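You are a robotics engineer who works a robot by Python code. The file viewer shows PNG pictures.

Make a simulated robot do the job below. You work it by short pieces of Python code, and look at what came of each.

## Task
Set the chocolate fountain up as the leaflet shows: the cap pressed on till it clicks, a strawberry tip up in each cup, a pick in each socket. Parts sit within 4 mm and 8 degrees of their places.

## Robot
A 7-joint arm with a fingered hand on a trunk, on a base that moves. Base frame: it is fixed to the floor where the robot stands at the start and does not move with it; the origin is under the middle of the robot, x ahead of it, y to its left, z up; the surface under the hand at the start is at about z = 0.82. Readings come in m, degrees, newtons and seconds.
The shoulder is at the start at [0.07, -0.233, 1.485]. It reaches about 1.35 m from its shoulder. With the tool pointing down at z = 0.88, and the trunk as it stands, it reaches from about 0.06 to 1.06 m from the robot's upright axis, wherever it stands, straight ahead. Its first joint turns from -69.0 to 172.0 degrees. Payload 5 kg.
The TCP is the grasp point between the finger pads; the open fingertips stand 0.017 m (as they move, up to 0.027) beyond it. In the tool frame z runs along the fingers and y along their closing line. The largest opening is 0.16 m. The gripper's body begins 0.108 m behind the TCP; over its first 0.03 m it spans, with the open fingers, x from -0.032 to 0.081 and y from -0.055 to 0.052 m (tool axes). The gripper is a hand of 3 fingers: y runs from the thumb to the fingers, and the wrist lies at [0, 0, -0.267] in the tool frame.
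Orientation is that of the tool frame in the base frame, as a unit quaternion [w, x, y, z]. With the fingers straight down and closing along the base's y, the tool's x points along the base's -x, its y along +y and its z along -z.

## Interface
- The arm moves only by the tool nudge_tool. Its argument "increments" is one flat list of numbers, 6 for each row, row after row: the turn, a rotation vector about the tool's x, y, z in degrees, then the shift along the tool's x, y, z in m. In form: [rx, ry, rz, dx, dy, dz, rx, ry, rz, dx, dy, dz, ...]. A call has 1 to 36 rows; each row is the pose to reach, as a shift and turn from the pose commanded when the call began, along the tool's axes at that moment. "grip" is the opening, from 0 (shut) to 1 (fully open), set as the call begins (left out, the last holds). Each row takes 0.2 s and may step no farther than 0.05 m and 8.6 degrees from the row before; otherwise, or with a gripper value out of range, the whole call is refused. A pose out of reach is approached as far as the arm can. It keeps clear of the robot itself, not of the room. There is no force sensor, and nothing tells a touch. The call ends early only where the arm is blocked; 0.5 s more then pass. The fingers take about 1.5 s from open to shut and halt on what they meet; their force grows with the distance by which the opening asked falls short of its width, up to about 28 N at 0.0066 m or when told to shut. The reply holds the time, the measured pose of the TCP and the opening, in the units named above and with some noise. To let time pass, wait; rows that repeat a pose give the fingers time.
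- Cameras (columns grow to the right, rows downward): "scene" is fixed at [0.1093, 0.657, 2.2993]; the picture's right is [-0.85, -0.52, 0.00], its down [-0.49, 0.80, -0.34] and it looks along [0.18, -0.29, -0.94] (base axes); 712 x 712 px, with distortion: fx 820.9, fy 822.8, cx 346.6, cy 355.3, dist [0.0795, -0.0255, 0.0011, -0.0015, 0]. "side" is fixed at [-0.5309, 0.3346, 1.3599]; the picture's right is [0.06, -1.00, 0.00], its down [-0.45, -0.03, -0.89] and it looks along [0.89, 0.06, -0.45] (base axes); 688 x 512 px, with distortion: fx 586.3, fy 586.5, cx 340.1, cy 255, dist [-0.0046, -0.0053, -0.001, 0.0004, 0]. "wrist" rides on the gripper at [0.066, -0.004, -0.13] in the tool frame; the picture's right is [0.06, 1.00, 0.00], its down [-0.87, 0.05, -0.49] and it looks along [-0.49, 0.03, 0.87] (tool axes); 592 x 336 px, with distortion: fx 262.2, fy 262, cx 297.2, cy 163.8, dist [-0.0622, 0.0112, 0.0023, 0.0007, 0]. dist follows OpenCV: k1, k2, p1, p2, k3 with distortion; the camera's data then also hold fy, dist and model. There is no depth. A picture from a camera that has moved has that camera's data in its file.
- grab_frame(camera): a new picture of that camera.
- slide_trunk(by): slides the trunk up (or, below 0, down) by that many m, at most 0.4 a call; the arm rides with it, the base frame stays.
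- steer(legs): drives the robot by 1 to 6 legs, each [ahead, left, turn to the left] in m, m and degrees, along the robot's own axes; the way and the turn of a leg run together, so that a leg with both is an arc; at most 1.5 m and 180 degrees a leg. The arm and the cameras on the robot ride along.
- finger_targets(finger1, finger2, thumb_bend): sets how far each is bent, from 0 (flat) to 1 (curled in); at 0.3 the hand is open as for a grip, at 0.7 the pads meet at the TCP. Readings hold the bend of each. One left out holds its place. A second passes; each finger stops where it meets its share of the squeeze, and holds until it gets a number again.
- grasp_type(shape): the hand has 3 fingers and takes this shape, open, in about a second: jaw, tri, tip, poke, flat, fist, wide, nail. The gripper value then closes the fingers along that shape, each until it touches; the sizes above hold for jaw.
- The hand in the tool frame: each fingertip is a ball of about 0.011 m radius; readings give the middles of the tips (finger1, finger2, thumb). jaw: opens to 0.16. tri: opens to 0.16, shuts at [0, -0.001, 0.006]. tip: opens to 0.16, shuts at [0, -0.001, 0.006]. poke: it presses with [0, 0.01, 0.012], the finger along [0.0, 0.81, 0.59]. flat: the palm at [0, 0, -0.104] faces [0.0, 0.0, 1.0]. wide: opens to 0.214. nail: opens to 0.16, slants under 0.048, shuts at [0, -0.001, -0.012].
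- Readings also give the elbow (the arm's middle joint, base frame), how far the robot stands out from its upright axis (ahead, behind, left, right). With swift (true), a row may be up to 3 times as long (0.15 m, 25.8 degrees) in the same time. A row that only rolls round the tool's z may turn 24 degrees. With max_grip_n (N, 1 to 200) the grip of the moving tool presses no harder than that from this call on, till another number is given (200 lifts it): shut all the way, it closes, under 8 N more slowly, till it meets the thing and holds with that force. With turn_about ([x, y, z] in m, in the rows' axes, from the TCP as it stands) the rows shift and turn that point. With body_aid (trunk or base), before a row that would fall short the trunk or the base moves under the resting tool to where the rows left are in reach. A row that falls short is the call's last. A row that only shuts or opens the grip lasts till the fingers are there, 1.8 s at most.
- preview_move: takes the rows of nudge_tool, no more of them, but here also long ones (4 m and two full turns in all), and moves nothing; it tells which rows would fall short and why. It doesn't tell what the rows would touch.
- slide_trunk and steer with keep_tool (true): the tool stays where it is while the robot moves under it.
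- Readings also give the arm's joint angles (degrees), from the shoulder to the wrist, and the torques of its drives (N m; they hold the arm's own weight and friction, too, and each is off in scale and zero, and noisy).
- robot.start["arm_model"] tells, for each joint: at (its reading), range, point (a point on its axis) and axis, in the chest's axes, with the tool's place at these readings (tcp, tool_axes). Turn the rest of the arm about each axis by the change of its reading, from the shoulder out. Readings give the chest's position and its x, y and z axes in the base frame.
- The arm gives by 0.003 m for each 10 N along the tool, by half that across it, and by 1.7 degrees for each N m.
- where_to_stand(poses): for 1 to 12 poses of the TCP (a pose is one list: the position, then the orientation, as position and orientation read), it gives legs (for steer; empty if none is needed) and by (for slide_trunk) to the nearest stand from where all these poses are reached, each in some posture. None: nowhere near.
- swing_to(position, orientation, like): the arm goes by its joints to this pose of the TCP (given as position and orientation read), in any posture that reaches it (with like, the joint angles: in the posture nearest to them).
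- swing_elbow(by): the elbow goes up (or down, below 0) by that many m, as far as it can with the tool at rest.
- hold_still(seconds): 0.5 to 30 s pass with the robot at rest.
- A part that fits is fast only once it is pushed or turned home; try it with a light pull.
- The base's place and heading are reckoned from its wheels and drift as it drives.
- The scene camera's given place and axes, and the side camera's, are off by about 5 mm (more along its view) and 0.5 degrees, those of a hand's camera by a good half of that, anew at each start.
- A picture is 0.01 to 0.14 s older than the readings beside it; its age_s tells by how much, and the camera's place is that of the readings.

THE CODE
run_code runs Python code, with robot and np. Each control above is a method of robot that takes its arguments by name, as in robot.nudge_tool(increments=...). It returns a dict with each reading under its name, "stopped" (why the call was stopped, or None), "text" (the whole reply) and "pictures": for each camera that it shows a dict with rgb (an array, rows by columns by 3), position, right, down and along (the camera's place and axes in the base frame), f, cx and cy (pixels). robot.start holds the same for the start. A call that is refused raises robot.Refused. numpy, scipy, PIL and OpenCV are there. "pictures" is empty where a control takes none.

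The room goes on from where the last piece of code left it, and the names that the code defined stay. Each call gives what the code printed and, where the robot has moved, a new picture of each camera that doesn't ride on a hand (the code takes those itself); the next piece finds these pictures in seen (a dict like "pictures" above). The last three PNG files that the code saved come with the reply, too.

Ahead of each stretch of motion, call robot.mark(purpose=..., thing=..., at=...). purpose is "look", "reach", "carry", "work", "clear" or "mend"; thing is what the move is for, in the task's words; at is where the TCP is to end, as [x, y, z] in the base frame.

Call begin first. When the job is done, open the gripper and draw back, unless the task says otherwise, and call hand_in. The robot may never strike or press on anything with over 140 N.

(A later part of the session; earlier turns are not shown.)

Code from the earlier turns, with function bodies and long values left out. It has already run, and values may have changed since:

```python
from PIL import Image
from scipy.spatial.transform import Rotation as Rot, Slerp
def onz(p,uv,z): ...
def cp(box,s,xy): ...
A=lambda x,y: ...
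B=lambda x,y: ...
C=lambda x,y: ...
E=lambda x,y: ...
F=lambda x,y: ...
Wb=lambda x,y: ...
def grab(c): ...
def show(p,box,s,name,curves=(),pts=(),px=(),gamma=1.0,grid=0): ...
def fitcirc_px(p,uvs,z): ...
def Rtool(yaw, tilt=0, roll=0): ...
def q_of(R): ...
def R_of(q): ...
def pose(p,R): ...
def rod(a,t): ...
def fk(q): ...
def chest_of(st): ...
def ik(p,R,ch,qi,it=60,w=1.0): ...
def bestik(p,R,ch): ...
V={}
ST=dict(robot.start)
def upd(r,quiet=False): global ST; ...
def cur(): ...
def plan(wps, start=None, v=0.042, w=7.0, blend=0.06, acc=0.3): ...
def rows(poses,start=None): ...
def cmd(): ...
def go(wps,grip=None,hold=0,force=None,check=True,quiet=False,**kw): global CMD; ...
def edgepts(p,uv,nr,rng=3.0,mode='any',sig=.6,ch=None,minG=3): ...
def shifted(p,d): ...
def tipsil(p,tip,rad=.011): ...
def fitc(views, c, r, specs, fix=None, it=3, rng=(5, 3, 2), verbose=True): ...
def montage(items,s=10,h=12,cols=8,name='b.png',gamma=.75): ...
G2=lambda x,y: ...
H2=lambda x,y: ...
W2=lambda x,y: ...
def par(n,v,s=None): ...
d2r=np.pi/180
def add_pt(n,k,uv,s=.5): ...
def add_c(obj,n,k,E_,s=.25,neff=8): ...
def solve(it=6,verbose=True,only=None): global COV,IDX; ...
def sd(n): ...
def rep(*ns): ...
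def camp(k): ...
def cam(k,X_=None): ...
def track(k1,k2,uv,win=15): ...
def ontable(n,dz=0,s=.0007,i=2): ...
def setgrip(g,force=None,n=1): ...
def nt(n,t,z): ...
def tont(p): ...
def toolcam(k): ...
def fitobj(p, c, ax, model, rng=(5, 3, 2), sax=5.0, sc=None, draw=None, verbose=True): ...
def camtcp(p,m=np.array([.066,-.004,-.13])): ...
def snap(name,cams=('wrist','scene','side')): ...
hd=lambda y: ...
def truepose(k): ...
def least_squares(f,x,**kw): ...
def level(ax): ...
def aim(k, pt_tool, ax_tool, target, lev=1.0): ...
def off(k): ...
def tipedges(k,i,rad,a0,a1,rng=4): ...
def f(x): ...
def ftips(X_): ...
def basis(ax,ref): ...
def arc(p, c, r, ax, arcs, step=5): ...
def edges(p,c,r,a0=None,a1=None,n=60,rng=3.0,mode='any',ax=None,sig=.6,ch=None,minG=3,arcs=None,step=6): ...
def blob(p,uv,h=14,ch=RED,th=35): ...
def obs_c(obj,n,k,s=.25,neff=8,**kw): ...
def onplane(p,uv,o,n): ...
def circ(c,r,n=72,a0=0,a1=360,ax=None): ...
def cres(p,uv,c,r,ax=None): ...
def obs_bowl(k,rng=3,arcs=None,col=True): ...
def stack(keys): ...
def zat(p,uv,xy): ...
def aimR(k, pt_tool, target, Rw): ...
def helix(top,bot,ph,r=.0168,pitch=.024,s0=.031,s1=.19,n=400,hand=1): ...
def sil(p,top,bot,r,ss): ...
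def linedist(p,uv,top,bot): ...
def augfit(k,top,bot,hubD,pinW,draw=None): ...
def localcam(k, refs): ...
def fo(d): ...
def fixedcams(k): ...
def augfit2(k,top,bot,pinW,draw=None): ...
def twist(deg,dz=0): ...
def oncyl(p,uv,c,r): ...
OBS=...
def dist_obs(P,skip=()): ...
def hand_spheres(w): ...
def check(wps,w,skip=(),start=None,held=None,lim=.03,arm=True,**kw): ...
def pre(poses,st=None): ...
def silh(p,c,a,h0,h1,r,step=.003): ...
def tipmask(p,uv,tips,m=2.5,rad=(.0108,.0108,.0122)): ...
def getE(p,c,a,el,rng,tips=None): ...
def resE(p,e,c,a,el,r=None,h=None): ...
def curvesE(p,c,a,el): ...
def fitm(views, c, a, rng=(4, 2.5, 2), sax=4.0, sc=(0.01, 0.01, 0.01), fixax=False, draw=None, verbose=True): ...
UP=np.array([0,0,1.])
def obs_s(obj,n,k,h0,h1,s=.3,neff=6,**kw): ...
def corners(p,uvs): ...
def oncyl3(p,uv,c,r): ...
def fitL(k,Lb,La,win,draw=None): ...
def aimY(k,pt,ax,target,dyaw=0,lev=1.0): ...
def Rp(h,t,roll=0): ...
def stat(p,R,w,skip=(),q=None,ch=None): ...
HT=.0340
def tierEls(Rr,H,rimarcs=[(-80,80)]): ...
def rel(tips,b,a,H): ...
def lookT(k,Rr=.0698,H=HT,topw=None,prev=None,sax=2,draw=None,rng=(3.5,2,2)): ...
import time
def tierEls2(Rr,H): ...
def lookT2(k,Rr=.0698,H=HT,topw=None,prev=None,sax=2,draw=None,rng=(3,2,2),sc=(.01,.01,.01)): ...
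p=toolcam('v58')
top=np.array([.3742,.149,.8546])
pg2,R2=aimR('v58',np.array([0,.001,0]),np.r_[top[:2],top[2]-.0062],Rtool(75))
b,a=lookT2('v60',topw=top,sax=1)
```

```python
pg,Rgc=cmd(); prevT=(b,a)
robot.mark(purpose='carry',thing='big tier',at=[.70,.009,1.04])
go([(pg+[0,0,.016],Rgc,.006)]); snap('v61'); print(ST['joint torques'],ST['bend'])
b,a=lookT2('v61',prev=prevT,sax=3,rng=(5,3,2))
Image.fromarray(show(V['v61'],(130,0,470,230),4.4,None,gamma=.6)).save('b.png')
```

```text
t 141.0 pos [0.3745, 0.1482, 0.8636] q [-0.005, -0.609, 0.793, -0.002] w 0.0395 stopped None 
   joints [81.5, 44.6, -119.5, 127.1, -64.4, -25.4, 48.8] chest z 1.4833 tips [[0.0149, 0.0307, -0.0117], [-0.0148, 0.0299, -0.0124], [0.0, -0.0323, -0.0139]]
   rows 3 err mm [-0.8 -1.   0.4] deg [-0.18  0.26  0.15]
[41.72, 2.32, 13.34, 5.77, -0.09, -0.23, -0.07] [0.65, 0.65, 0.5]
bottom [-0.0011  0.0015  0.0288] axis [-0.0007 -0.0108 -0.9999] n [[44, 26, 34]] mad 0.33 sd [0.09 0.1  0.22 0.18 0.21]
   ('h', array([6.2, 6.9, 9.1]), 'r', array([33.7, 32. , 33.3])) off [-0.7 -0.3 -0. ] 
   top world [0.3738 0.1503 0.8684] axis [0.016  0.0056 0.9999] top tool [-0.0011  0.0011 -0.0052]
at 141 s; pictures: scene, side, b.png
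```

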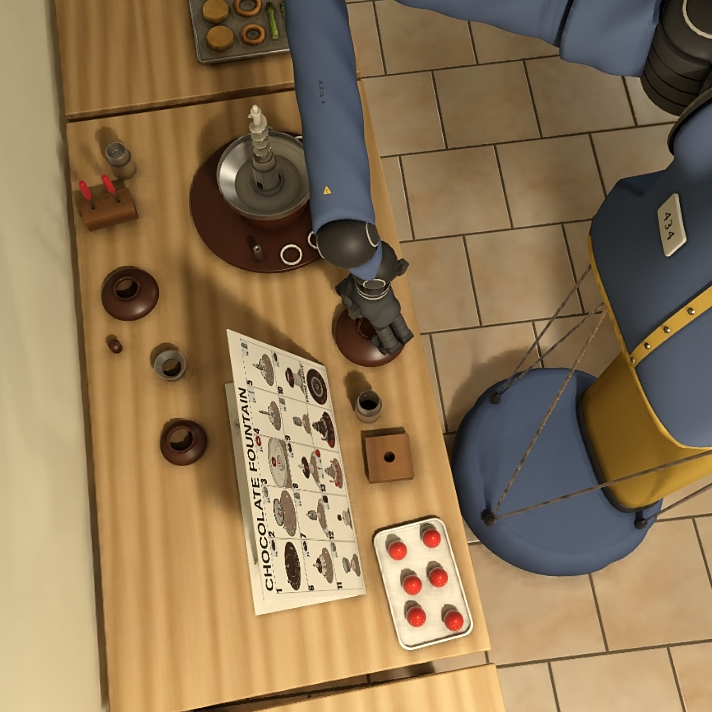

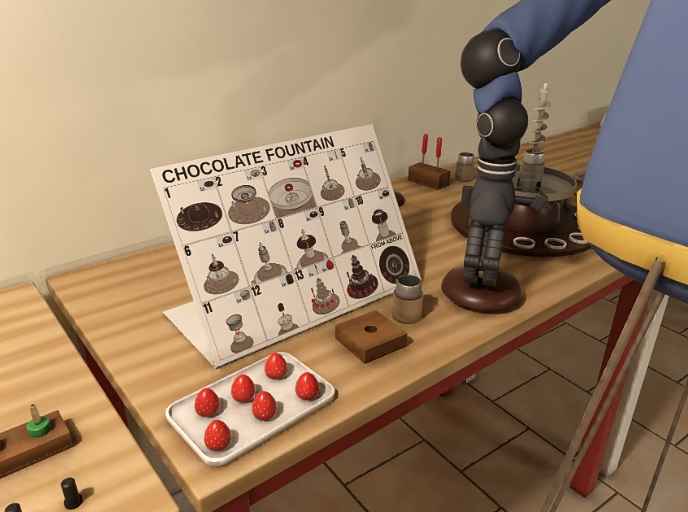

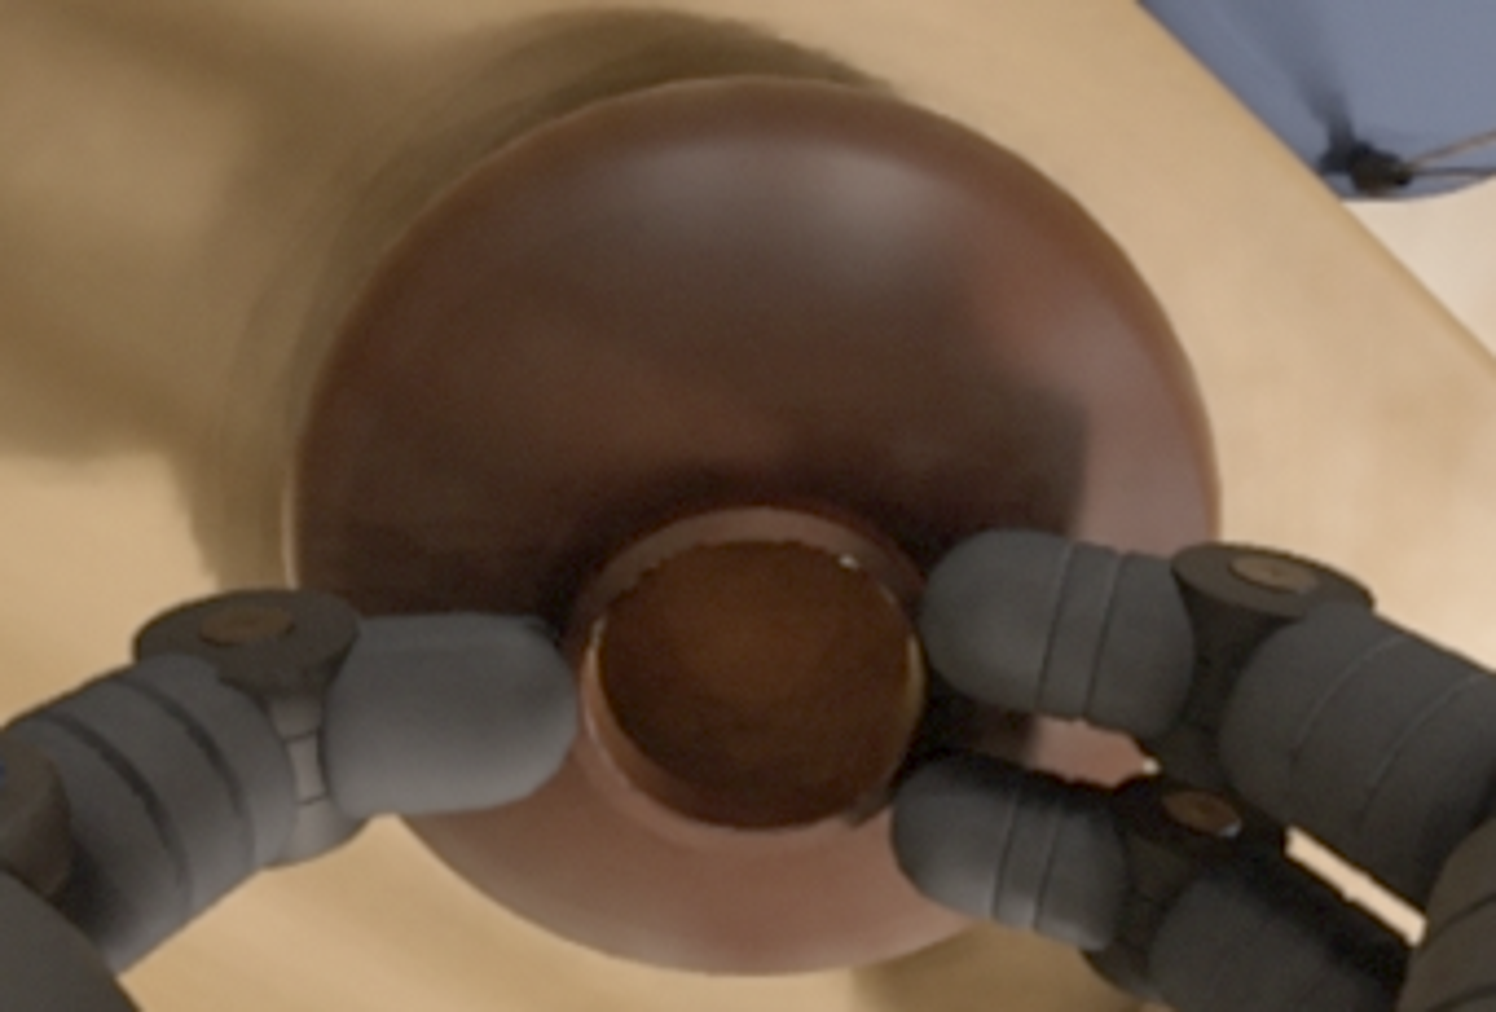

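```python
prevT=(b,a); time.sleep(1.0); snap('v61b',cams=('wrist',)); b,a=lookT2('v61b',prev=prevT,sax=3)
Tb,Ta=b,a; Ttop=b+a*HT
held=[(q,.004) for q in circ(b+a*.003,.066,24,ax=a)]
Ax=np.array([.7003,.0095])
def poseT(P,Rw): return (np.array(P)-Rw.apply(Ttop),Rw)
Rl=Rtool(75); Rt=Rot.from_rotvec(np.cross(UP,hd(15))*-10*d2r)*Rl
print(Rt.apply([0,0,1]))
W=[poseT((.43,.135,.93),Rl)+(None,.05),poseT((.56,.07,1.175),Rt)+(None,.06),poseT((Ax[0]-.001,Ax[1],1.185),Rt)+(None,.01),poseT((Ax[0],Ax[1],1.15),Rt)]
ps=check(W,.04,skip=('btier',),held=held,v=.03,acc=.2); pre(ps)
```

```text
bottom [-0.0012  0.0016  0.0288] axis [ 0.0016 -0.0152 -0.9999] n [[42, 24, 34]] mad 0.31 sd [0.09 0.09 0.23 0.17 0.21]
   ('h', array([6.1, 6.8, 9.3]), 'r', array([33.8, 32. , 33.2])) off [-0.7 -0.3 -0. ] 
   top world [0.3739 0.1503 0.8683] axis [0.0196 0.0021 0.9998] top tool [-0.0011  0.0011 -0.0052]
[ 0.1677  0.0449 -0.9848]
23 rows; near: [('auger', 11, 'tip', 22), ('table', 13, 'held', 0)] joint margin 0 j5 row 18 [ 119.   76. -121.  120.  -81.   -6.   13.]
every row is in reach
at 141 s; pictures: scene, side
```

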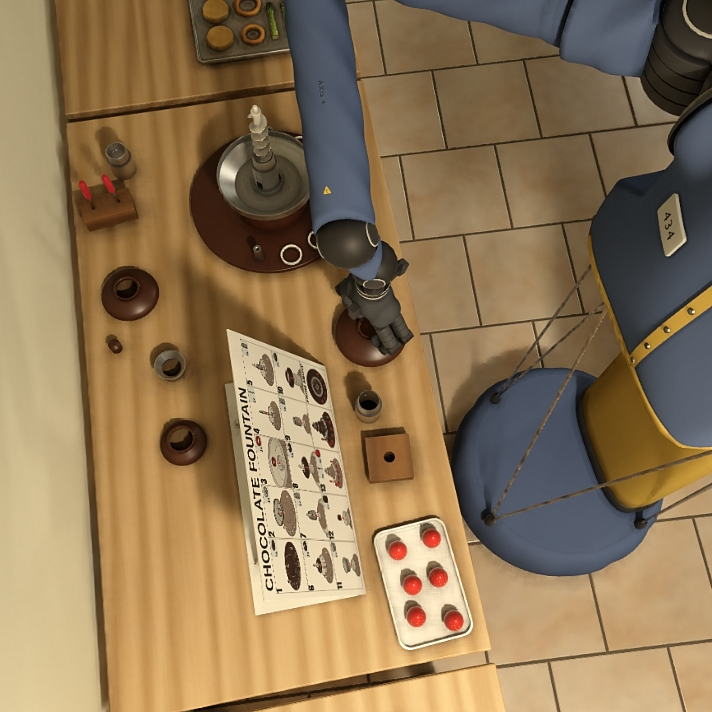

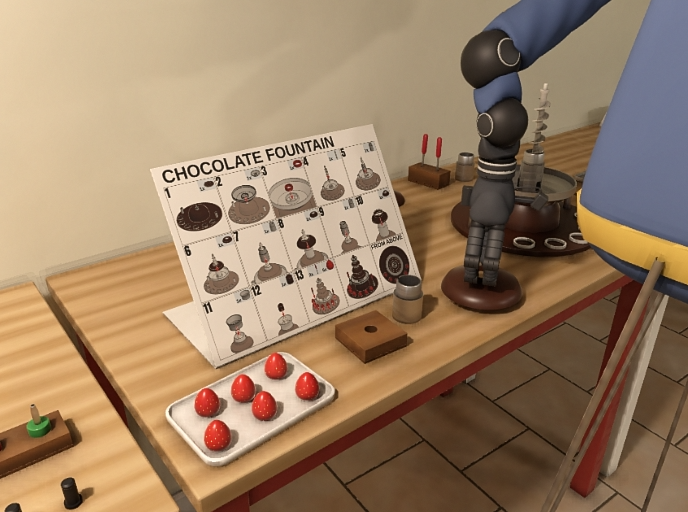

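```python
Rt=Rtool(75,12)
go([poseT((.45,.125,.915),Rtool(75,2))],v=.025,acc=.2); snap('v62'); b,a=lookT2('v62',prev=(Tb,Ta),sax=3)
W=[poseT((.56,.07,1.17),Rt)+(None,.07),poseT((Ax[0]-.001,Ax[1],1.187),Rt)+(None,.012),poseT((Ax[0],Ax[1],1.15),Rtool(75,8))]
ps=check(W,.04,skip=('btier',),held=held,v=.03,acc=.2); pre(ps)
Image.fromarray(show(V['v62'],(130,0,470,230),4.4,None,gamma=.6)).save('b.png')
```

```text
t 143.1 pos [0.4493, 0.1235, 0.9106] q [0.016, -0.609, 0.793, 0.009] w 0.0395 stopped None 
   joints [86.4, 54.8, -118.3, 127.9, -64.4, -21.9, 39.2] chest z 1.4842 tips [[0.0149, 0.0307, -0.0117], [-0.0148, 0.0299, -0.0124], [0.0, -0.0323, -0.0139]]
   rows 9 err mm [-1.5 -0.3  0.8] deg [ 0.   -0.31  0.04]
bottom [-0.001   0.0012  0.0288] axis [-0.0035 -0.0015 -1.    ] n [[48, 23, 14]] mad 0.27 sd [0.08 0.09 0.19 0.14 0.21]
   ('h', array([6.4, 7.2, 8.7]), 'r', array([33.6, 31.8, 33.5])) off [-1.1  0.3  0.5] 
   top world [0.4488 0.1253 0.9156] axis [-0.0096 -0.0302  0.9995] top tool [-0.0011  0.0012 -0.0052]
20 rows; near: [('auger', 7, 'held', 13)] joint margin 3 j5 row 16 [ 108.   80. -108.  116.  -81.    2.    6.]
every row is in reach
at 143 s; pictures: scene, side, b.png
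```

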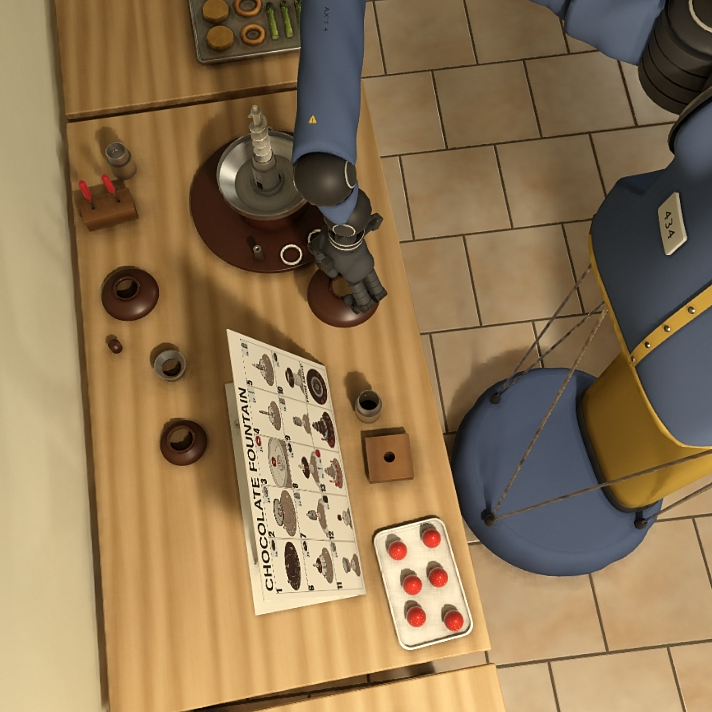

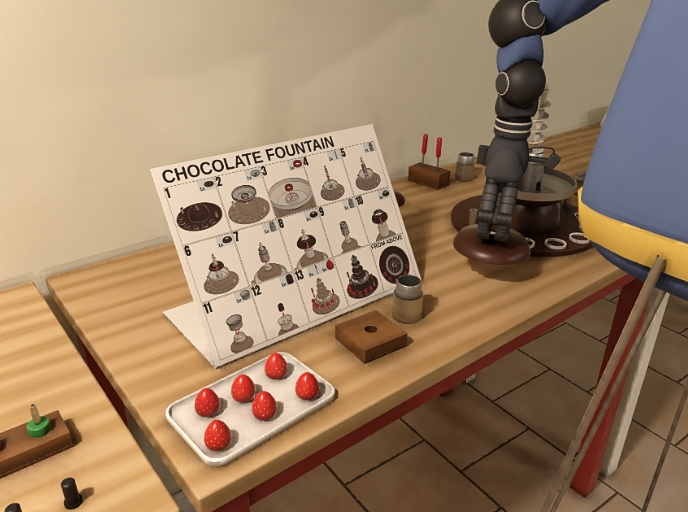

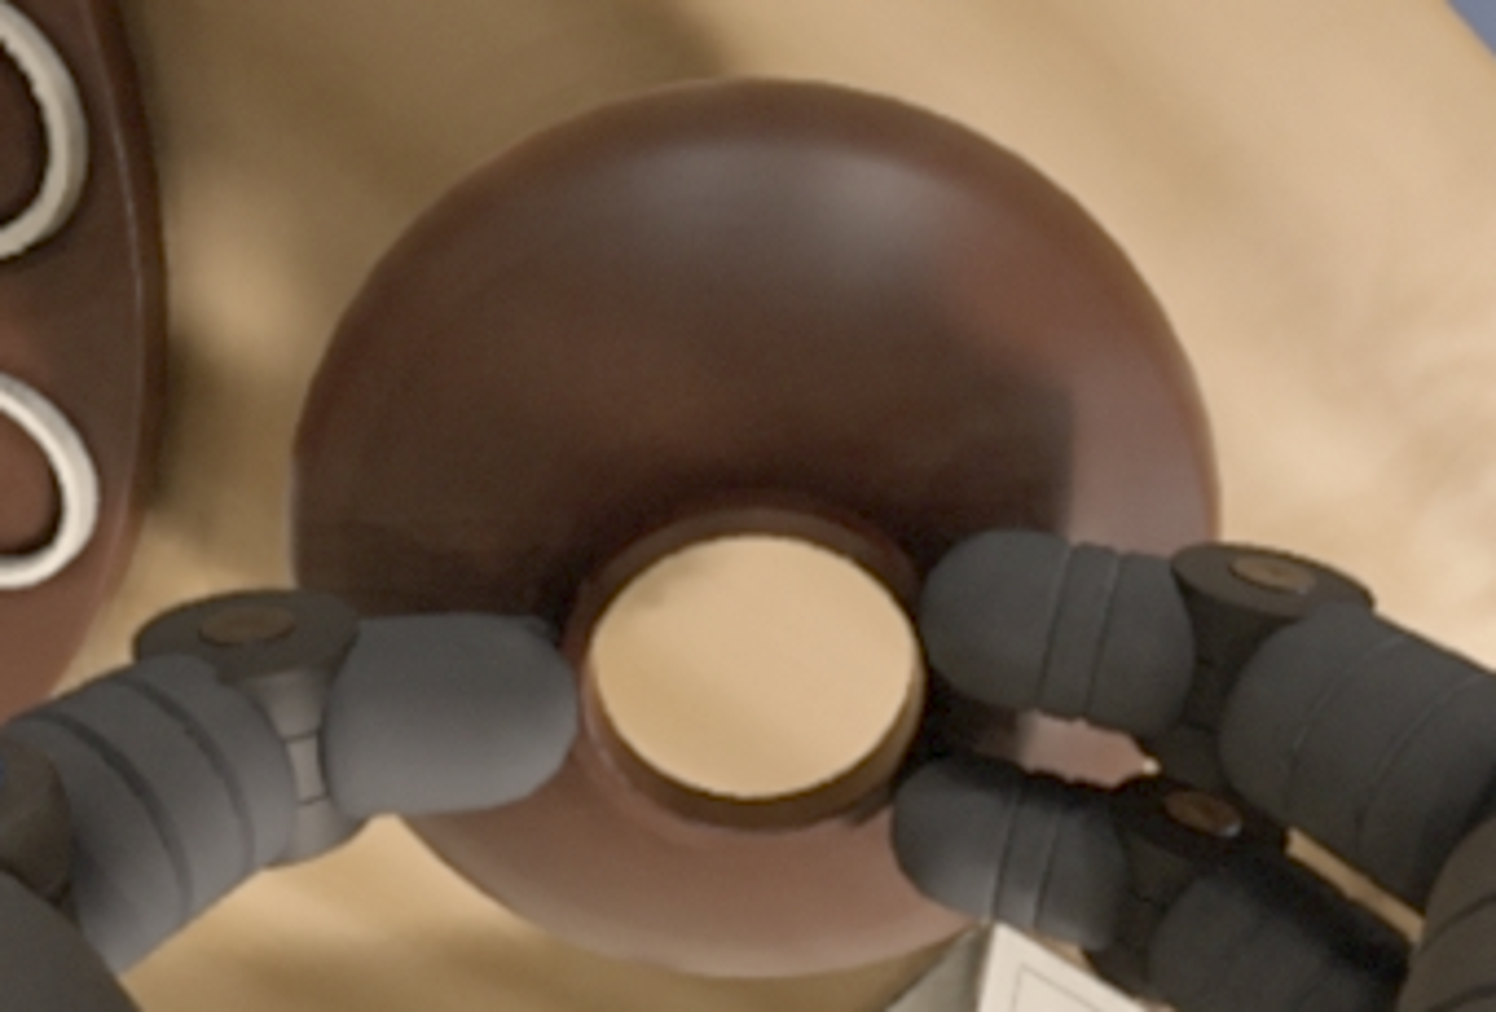

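```python
Tb,Ta=b,a; Ttop=b+a*HT; OBS.pop('btier',None)
Axc=Ax-np.array([-.001,.0003])
W=[poseT((.555,.072,1.18),Rt)+(None,.07),poseT((Axc[0]-.001,Axc[1],1.19),Rt)+(None,.012),poseT((Axc[0],Axc[1],1.142),Rtool(75,7))+(.015,)]
ps=check(W,.04,held=held,v=.03,acc=.2)
go(W,v=.03,acc=.2); snap('v63'); b,a=lookT2('v63',prev=(Tb,Ta),sax=3)
p=cam('v63')
Image.fromarray(show(p,(130,0,470,230),4.4,None,gamma=.6,pts=[np.r_[Ax,1.132],np.r_[Ax,1.1183]])).save('b.png')
```

```text
22 rows; near: [('auger', 12, 'tip', 21)] joint margin 3 j5 row 17 [ 109.   79. -110.  116.  -80.    1.    6.]
t 148.0 pos [0.7013, 0.0084, 1.139] q [0.05, -0.609, 0.79, 0.037] w 0.0395 stopped None 
   joints [108.5, 79.9, -109.0, 116.4, -80.9, 1.3, 6.5] chest z 1.4826 tips [[0.0149, 0.0307, -0.0117], [-0.0148, 0.0299, -0.0124], [0.0, -0.0323, -0.0139]]
   rows 22 err mm [-1.  -0.1  2.3] deg [ 0.09 -0.17  0.25]
bottom [-0.0009  0.001   0.0287] axis [-0.01    0.001  -0.9999] n [[47, 13, 20]] mad 0.38 sd [0.1  0.1  0.2  0.15 0.24]
   ('h', array([6.3, 7.3, 8.6]), 'r', array([33.8, 31.9, 33.3])) off [-1.1  0.4  2. ] 
   top world [0.7004 0.0097 1.144 ] axis [-0.0315 -0.1097  0.9935] top tool [-0.0013  0.001  -0.0053]
at 148 s; pictures: scene, side, b.png
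```

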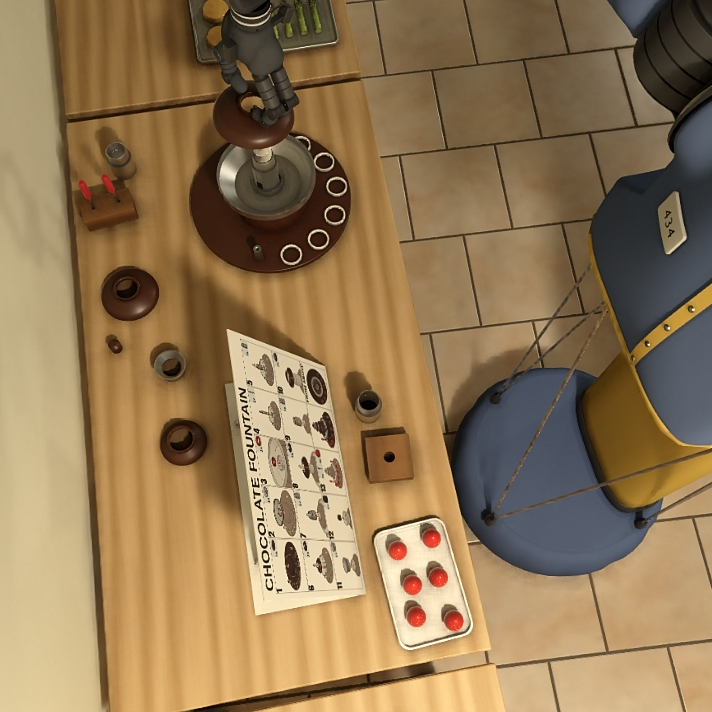

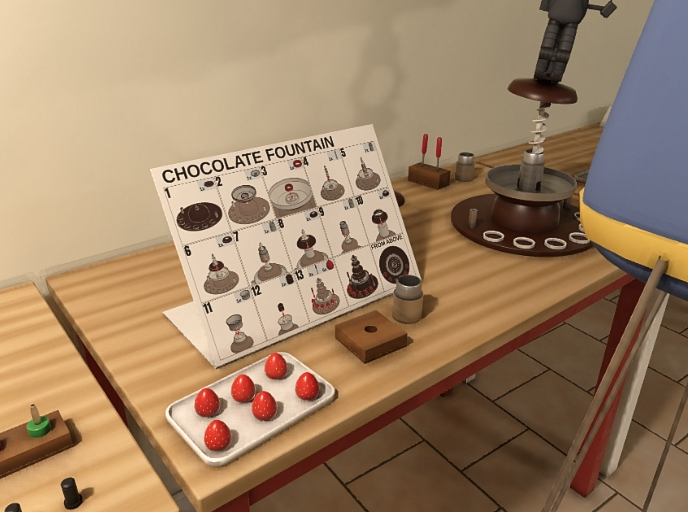

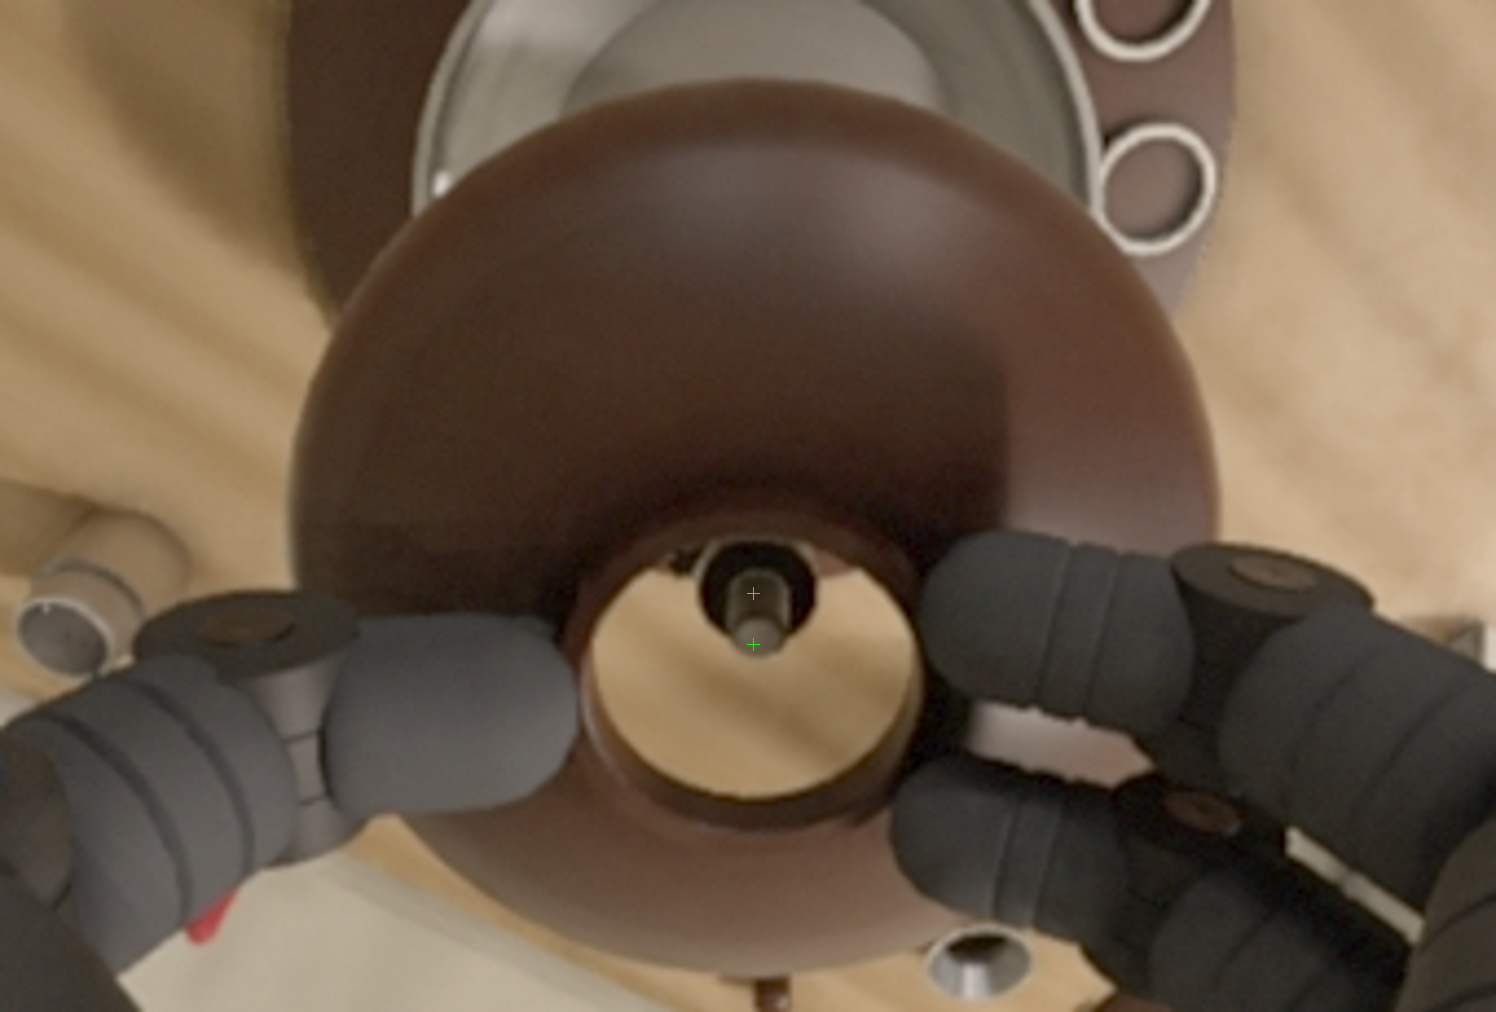

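```python
Ta=np.array([-.003,-.005,-1.]); Ta/=np.linalg.norm(Ta); Ttop=np.array([-.0011,.0011,-.0052]); Tb=Ttop-Ta*HT
Rlev=level(Rtool(75).apply(Ta))*Rtool(75); Sp=np.array([.7006,.0096])
w1=aimR('v63',Ttop,np.r_[Ax,1.112],Rlev); w2=aimR('v63',Ttop,np.r_[Sp,1.041],Rlev)
W=[w1+(.012,.005),w2+(.015,)]
ps=check(W,.04,held=held,v=.03,acc=.2)
go(W,v=.03,acc=.2); snap('v64'); b,a=lookT2('v64',prev=(Tb,Ta),sax=3); print(ST['joint torques'])
p=cam('v64')
Image.fromarray(show(p,(200,80,400,336),4.4,None,gamma=.5,curves=[circ(np.r_[Sp,.9896],.0205),circ(np.r_[Sp,.9896],.018),circ(np.r_[Sp,.9667],.0245)])).save('b.png')
S_,D_=fixedcams('v64'); show(D_,(490,50,600,220),7,'c.png',gamma=.7)
```

```text
10 rows; near: [('auger', 1, 'palm', 9), ('stack', 29, 'tip', 9)] joint margin 2 j5 row 2 [ 102.   73. -116.  111.  -75.   -2.    7.]
t 150.6 pos [0.7017, 0.0076, 1.0361] q [0.001, -0.608, 0.794, -0.003] w 0.0384 stopped None 
   joints [105.4, 73.6, -119.4, 111.9, -75.1, -2.1, 7.8] chest z 1.4798 tips [[0.015, 0.029, -0.0123], [-0.0148, 0.0299, -0.0124], [0.0006, -0.0321, -0.0122]]
   rows 10 err mm [-0.8 -0.2  2.3] deg [-0.2  -0.1   0.13]
bottom [-0.0013  0.0009  0.0298] axis [ 0.0134 -0.0144 -0.9998] n [[24, 7, 14]] mad 0.38 sd [0.19 0.15 0.33 0.25 0.35]
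   ('h', array([7.9, 7.6, 8.5]), 'r', array([32.7, 32.8, 32.4])) off [-0.6  0.1  1.8] 
   top world [0.7017 0.0088 1.0399] axis [ 0.005  -0.0131  0.9999] top tool [-0.0008  0.0004 -0.0042]
[34.28, -10.91, 17.93, 0.31, 0.16, -0.04, -0.03]
at 151 s; pictures: scene, side, b.png, c.png
```

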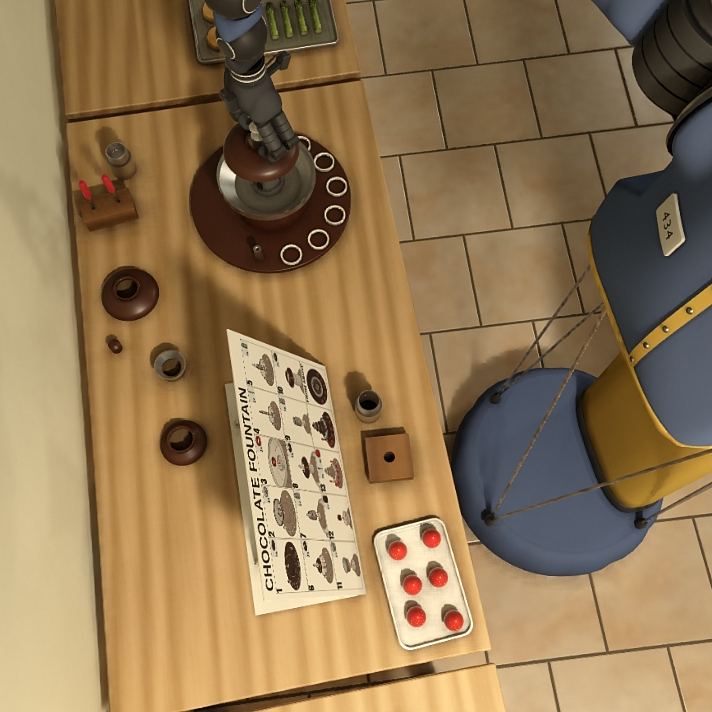

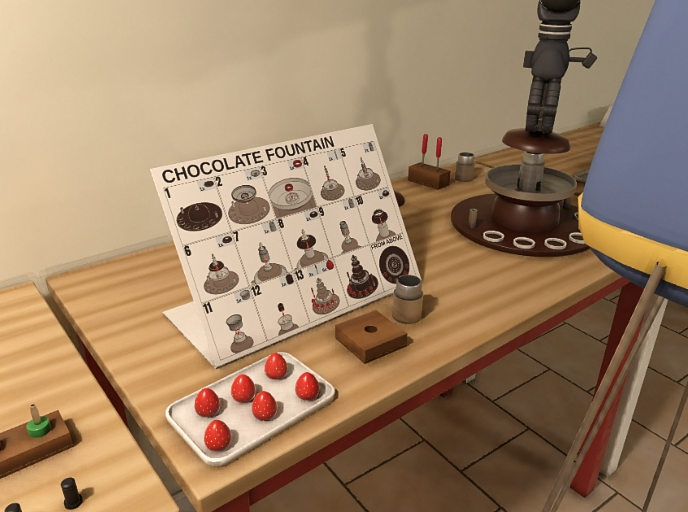

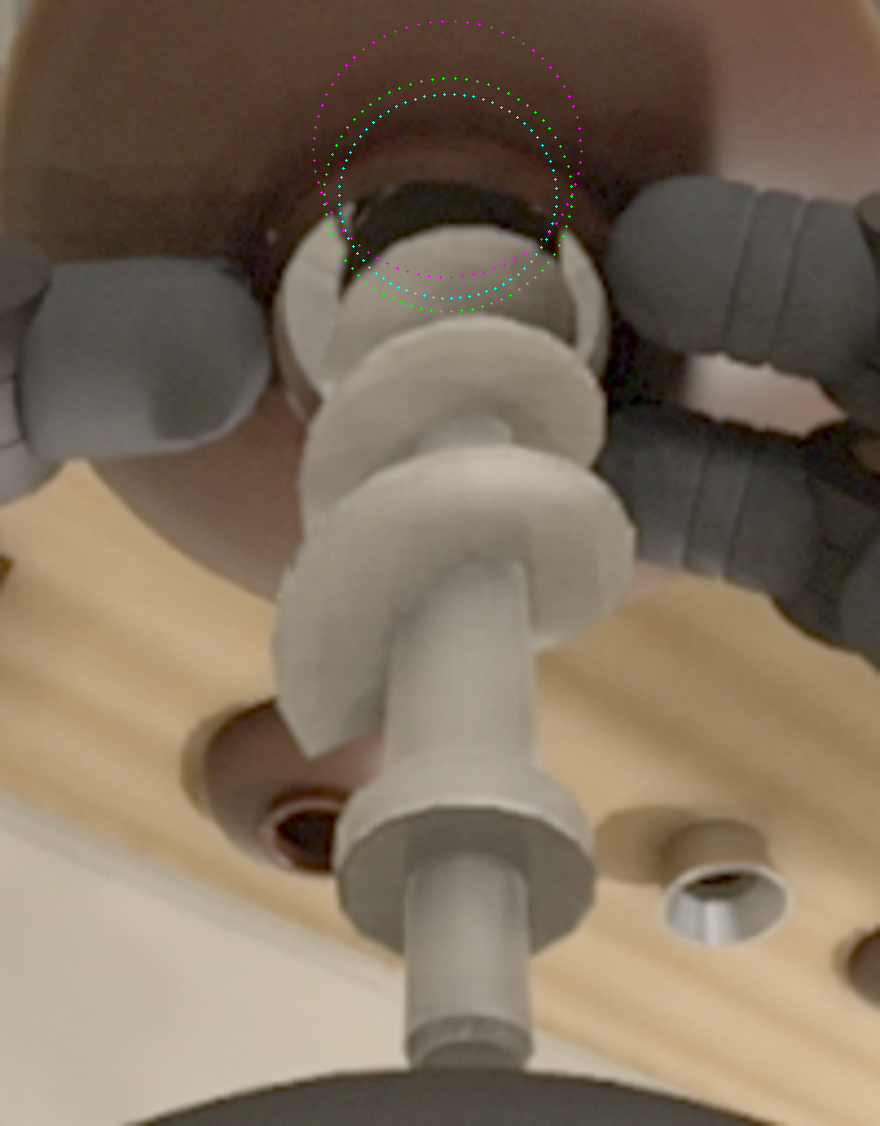

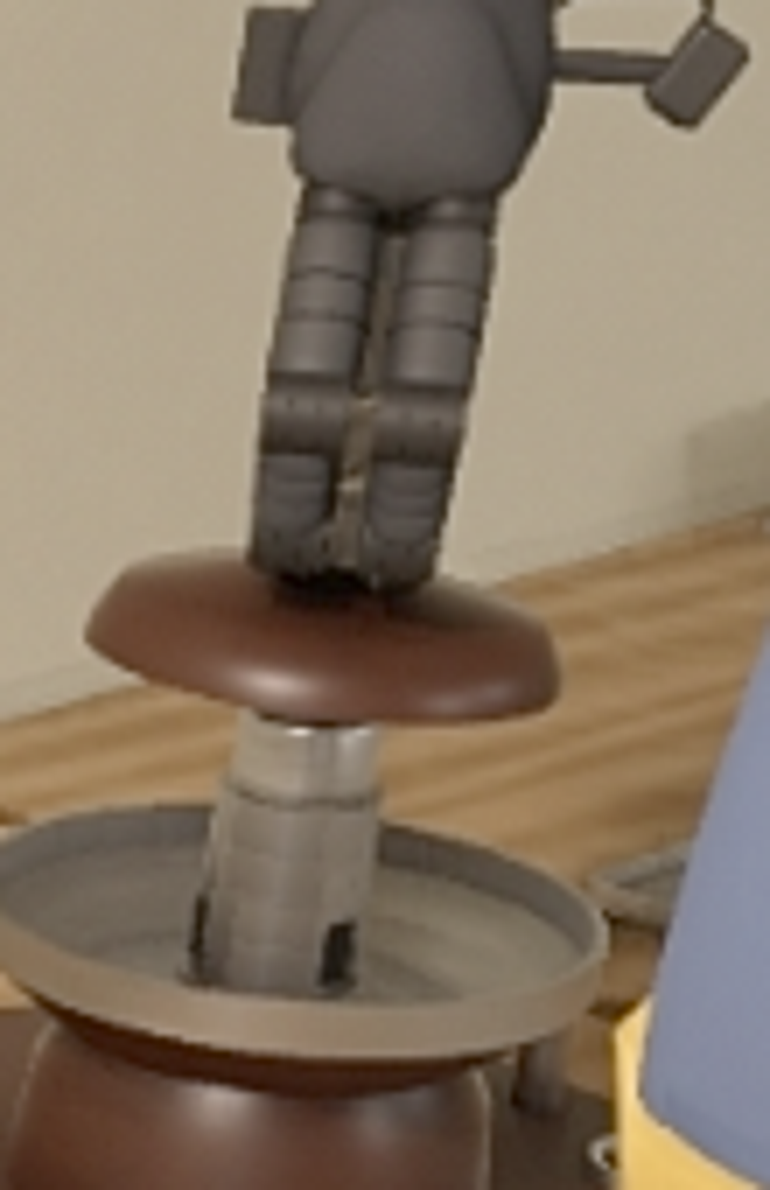

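```python
p=toolcam('v64'); tips=np.array(V['v64']['st']['fingertips'])
els=[('c',0,.0698,dict(arcs=[(-100,100),(135,160),(200,225)],mode='any',minG=2.5,step=3,rng=3))]
for k in ('v62','v63','v64'):
    pk=toolcam(k); b_,a_=fitm([(pk,els,tips,1)],Tb,Ta,sax=3,rng=(3,2,2)); print('   top',b_+a_*HT)
tp,R=truepose('v64'); pw=cam('v64')
ims=[show(V['v63'],(255,100,350,200),8,None,gamma=.45),show(pw,(255,100,350,200),8,None,gamma=.45,curves=[circ(np.r_[Sp,.9896],.0205),circ(np.r_[Sp,.9896],.018),circ(tp+R.apply(b+a*HT),.0211,ax=R.apply(a)),circ(tp+R.apply(b+a*(HT-.01)),.0211,ax=R.apply(a))])]
Image.fromarray(np.hstack(ims)).save('a.png')
Image.fromarray(show(V['v64'],(130,0,470,230),4.4,None,gamma=.6)).save('b.png')
# pin top in the tool frame
for z in (-.094,-.096,-.098): print(z,onz(p,cp((200,80),4.4,(468,1055)),z), onz(p,cp((200,80),4.4,(405,1050)),z),onz(p,cp((200,80),4.4,(533,1050)),z))
```

```text
bottom [-0.0014  0.0014  0.0277] axis [-0.0365  0.002  -0.9993] n [[70]] mad 0.29 sd [0.1  0.14 0.28 0.35 0.44]
   top [-0.0026  0.0015 -0.0063]
bottom [-0.0012  0.0009  0.0266] axis [ 0.0035 -0.0203 -0.9998] n [[62]] mad 0.20 sd [0.1  0.18 0.25 0.59 0.53]
   top [-0.0011  0.0002 -0.0074]
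bottom [-0.003   0.0009  0.0276] axis [-0.0298 -0.0341 -0.999 ] n [[53]] mad 0.25 sd [0.07 0.24 0.3  0.41 0.71]
   top [-0.004  -0.0003 -0.0064]
-0.094 [-0.0032  0.0019 -0.094 ] [-0.0029 -0.002  -0.094 ] [-0.0023  0.0059 -0.094 ]
-0.096 [ 0.0004  0.0016 -0.096 ] [ 0.0007 -0.0021 -0.096 ] [ 0.0012  0.0053 -0.096 ]
-0.098 [ 0.0039  0.0012 -0.098 ] [ 0.0042 -0.0023 -0.098 ] [ 0.0046  0.0048 -0.098 ]
at 151 s; pictures: a.png, b.png
```

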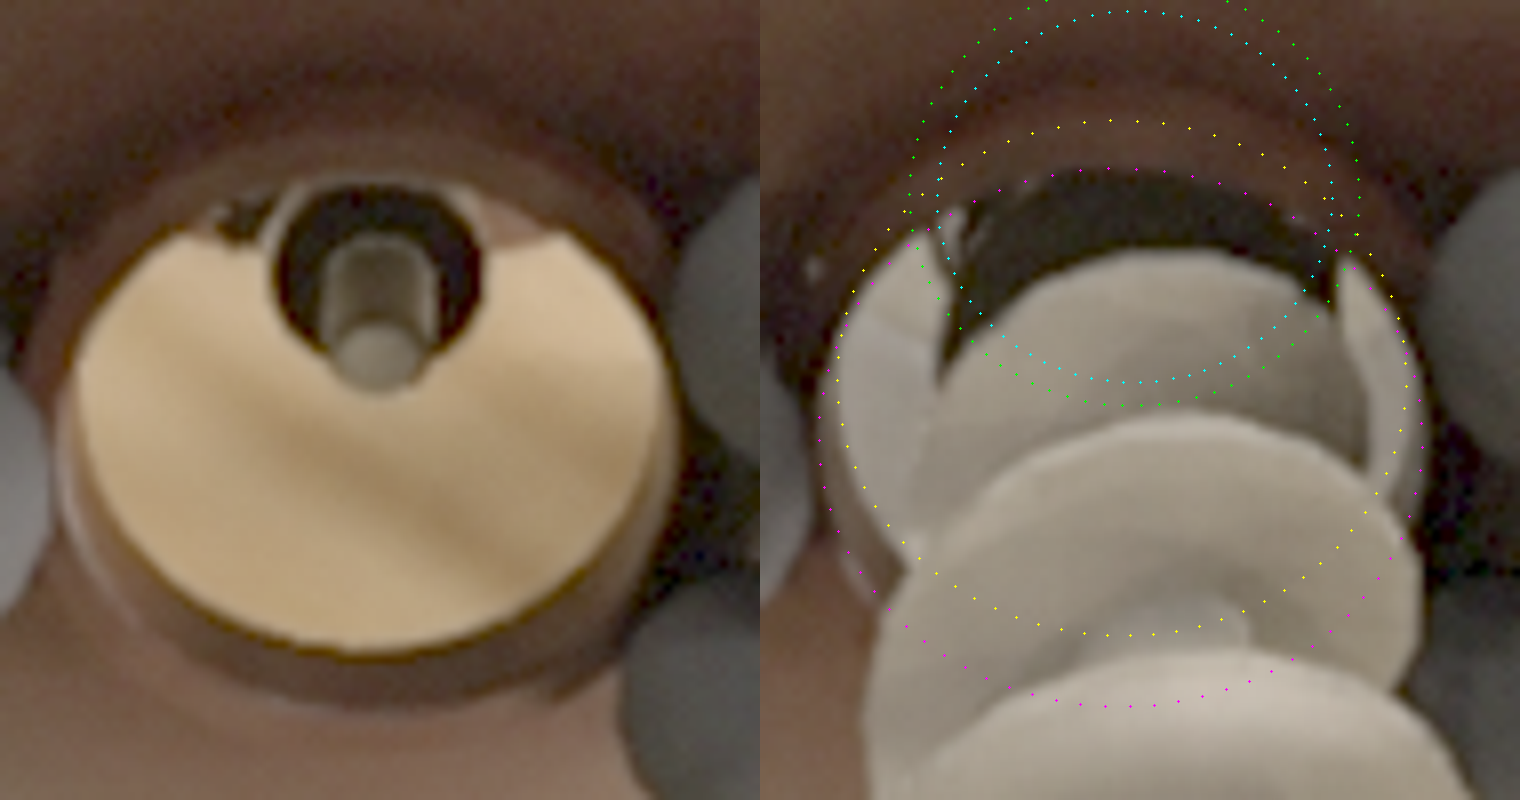

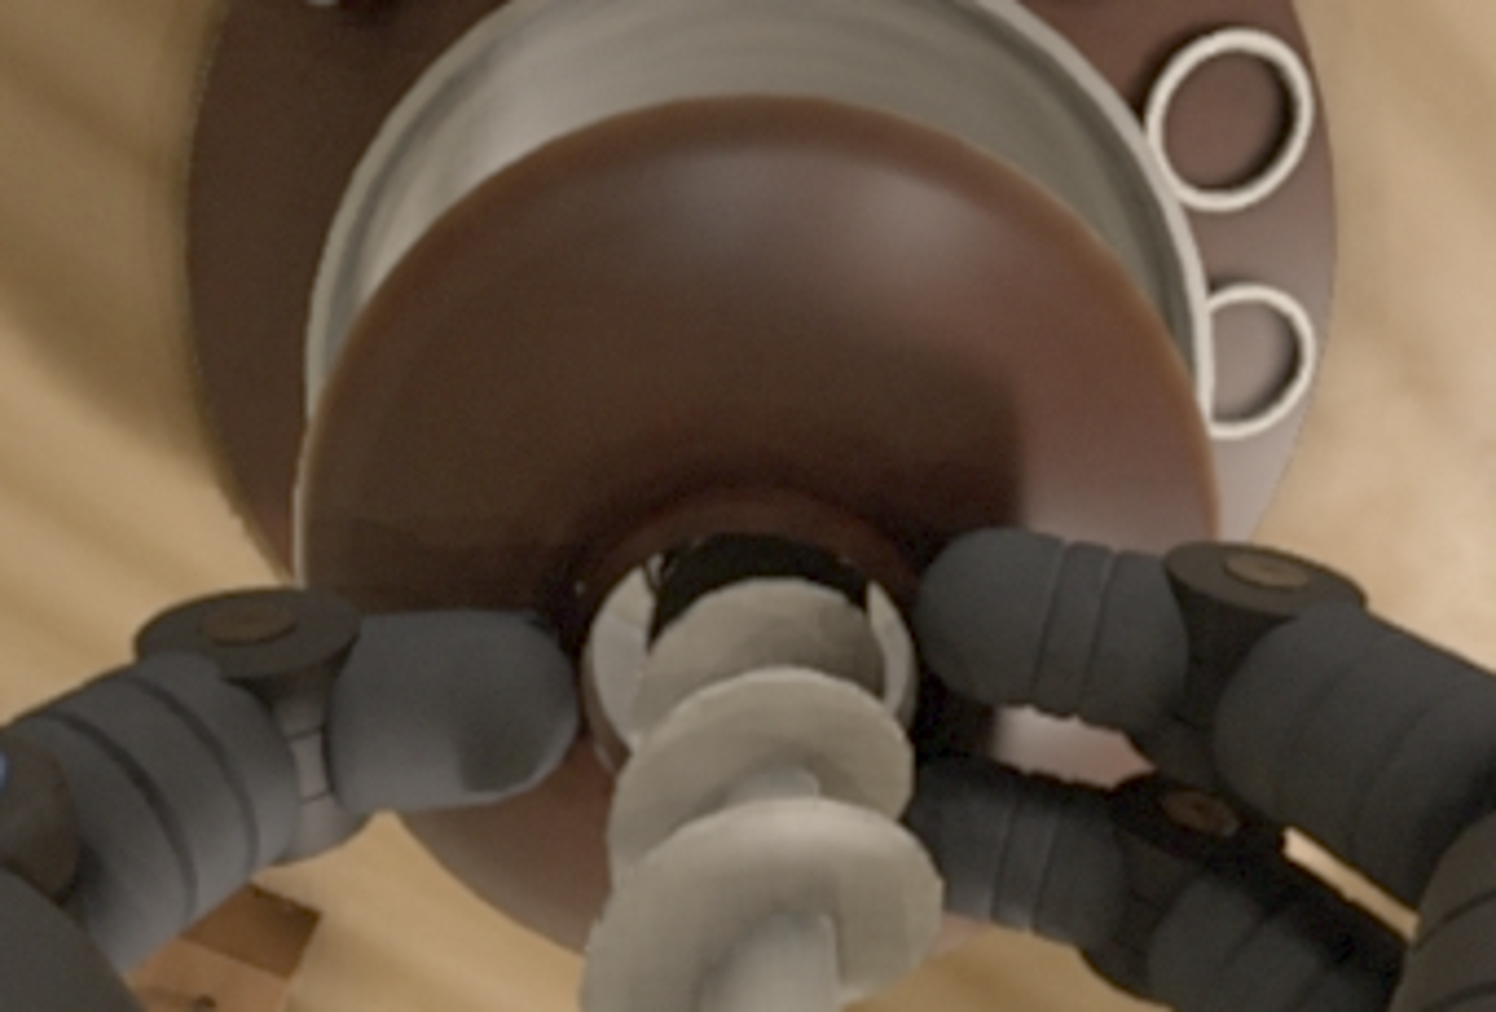

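```python
pg,Rgc=cmd()
go([(pg+[-.0011,.0008,-.004],Rgc,.004)])
robot.mark(purpose='clear',thing='big tier',at=list(map(float,cmd()[0])))
setgrip(.32,n=2); snap('v65')
p=cam('v65'); c=np.r_[Sp,0]
Image.fromarray(show(p,(130,0,470,230),4.4,None,gamma=.6,curves=[circ(c+[0,0,.9767],.0248),circ(c+[0,0,.9767-HT],.0698),circ(c+[0,0,.9896],.0205)])).save('b.png')
S_,D_=fixedcams('v65'); show(D_,(490,50,600,220),7,'c.png',gamma=.7,curves=[circ(c+[0,0,.9767],.0248,30),circ(c+[0,0,.9767-HT],.0698,60),circ(c+[0,0,.9896],.0205,30)])
```

```text
t 151.3 pos [0.7013, 0.0089, 1.0319] q [0.001, -0.608, 0.794, -0.003] w 0.0384 stopped None 
   joints [105.1, 73.3, -119.4, 111.9, -74.8, -2.3, 8.0] chest z 1.4798 tips [[0.0146, 0.0292, -0.0115], [-0.0148, 0.0299, -0.0124], [0.0008, -0.0316, -0.0134]]
   rows 2 err mm [-0.1  0.3  2.1] deg [-0.2  -0.1   0.13]
t 152.5 pos [0.7013, 0.0086, 1.0321] q [0.001, -0.608, 0.794, -0.003] w 0.0502 stopped None 
   joints [105.1, 73.4, -119.4, 111.9, -74.8, -2.3, 8.0] chest z 1.4798 tips [[0.0151, 0.0363, -0.0093], [-0.0154, 0.0362, -0.0085], [-0.0004, -0.0369, -0.0112]]
at 153 s; pictures: scene, side, b.png, c.png
```

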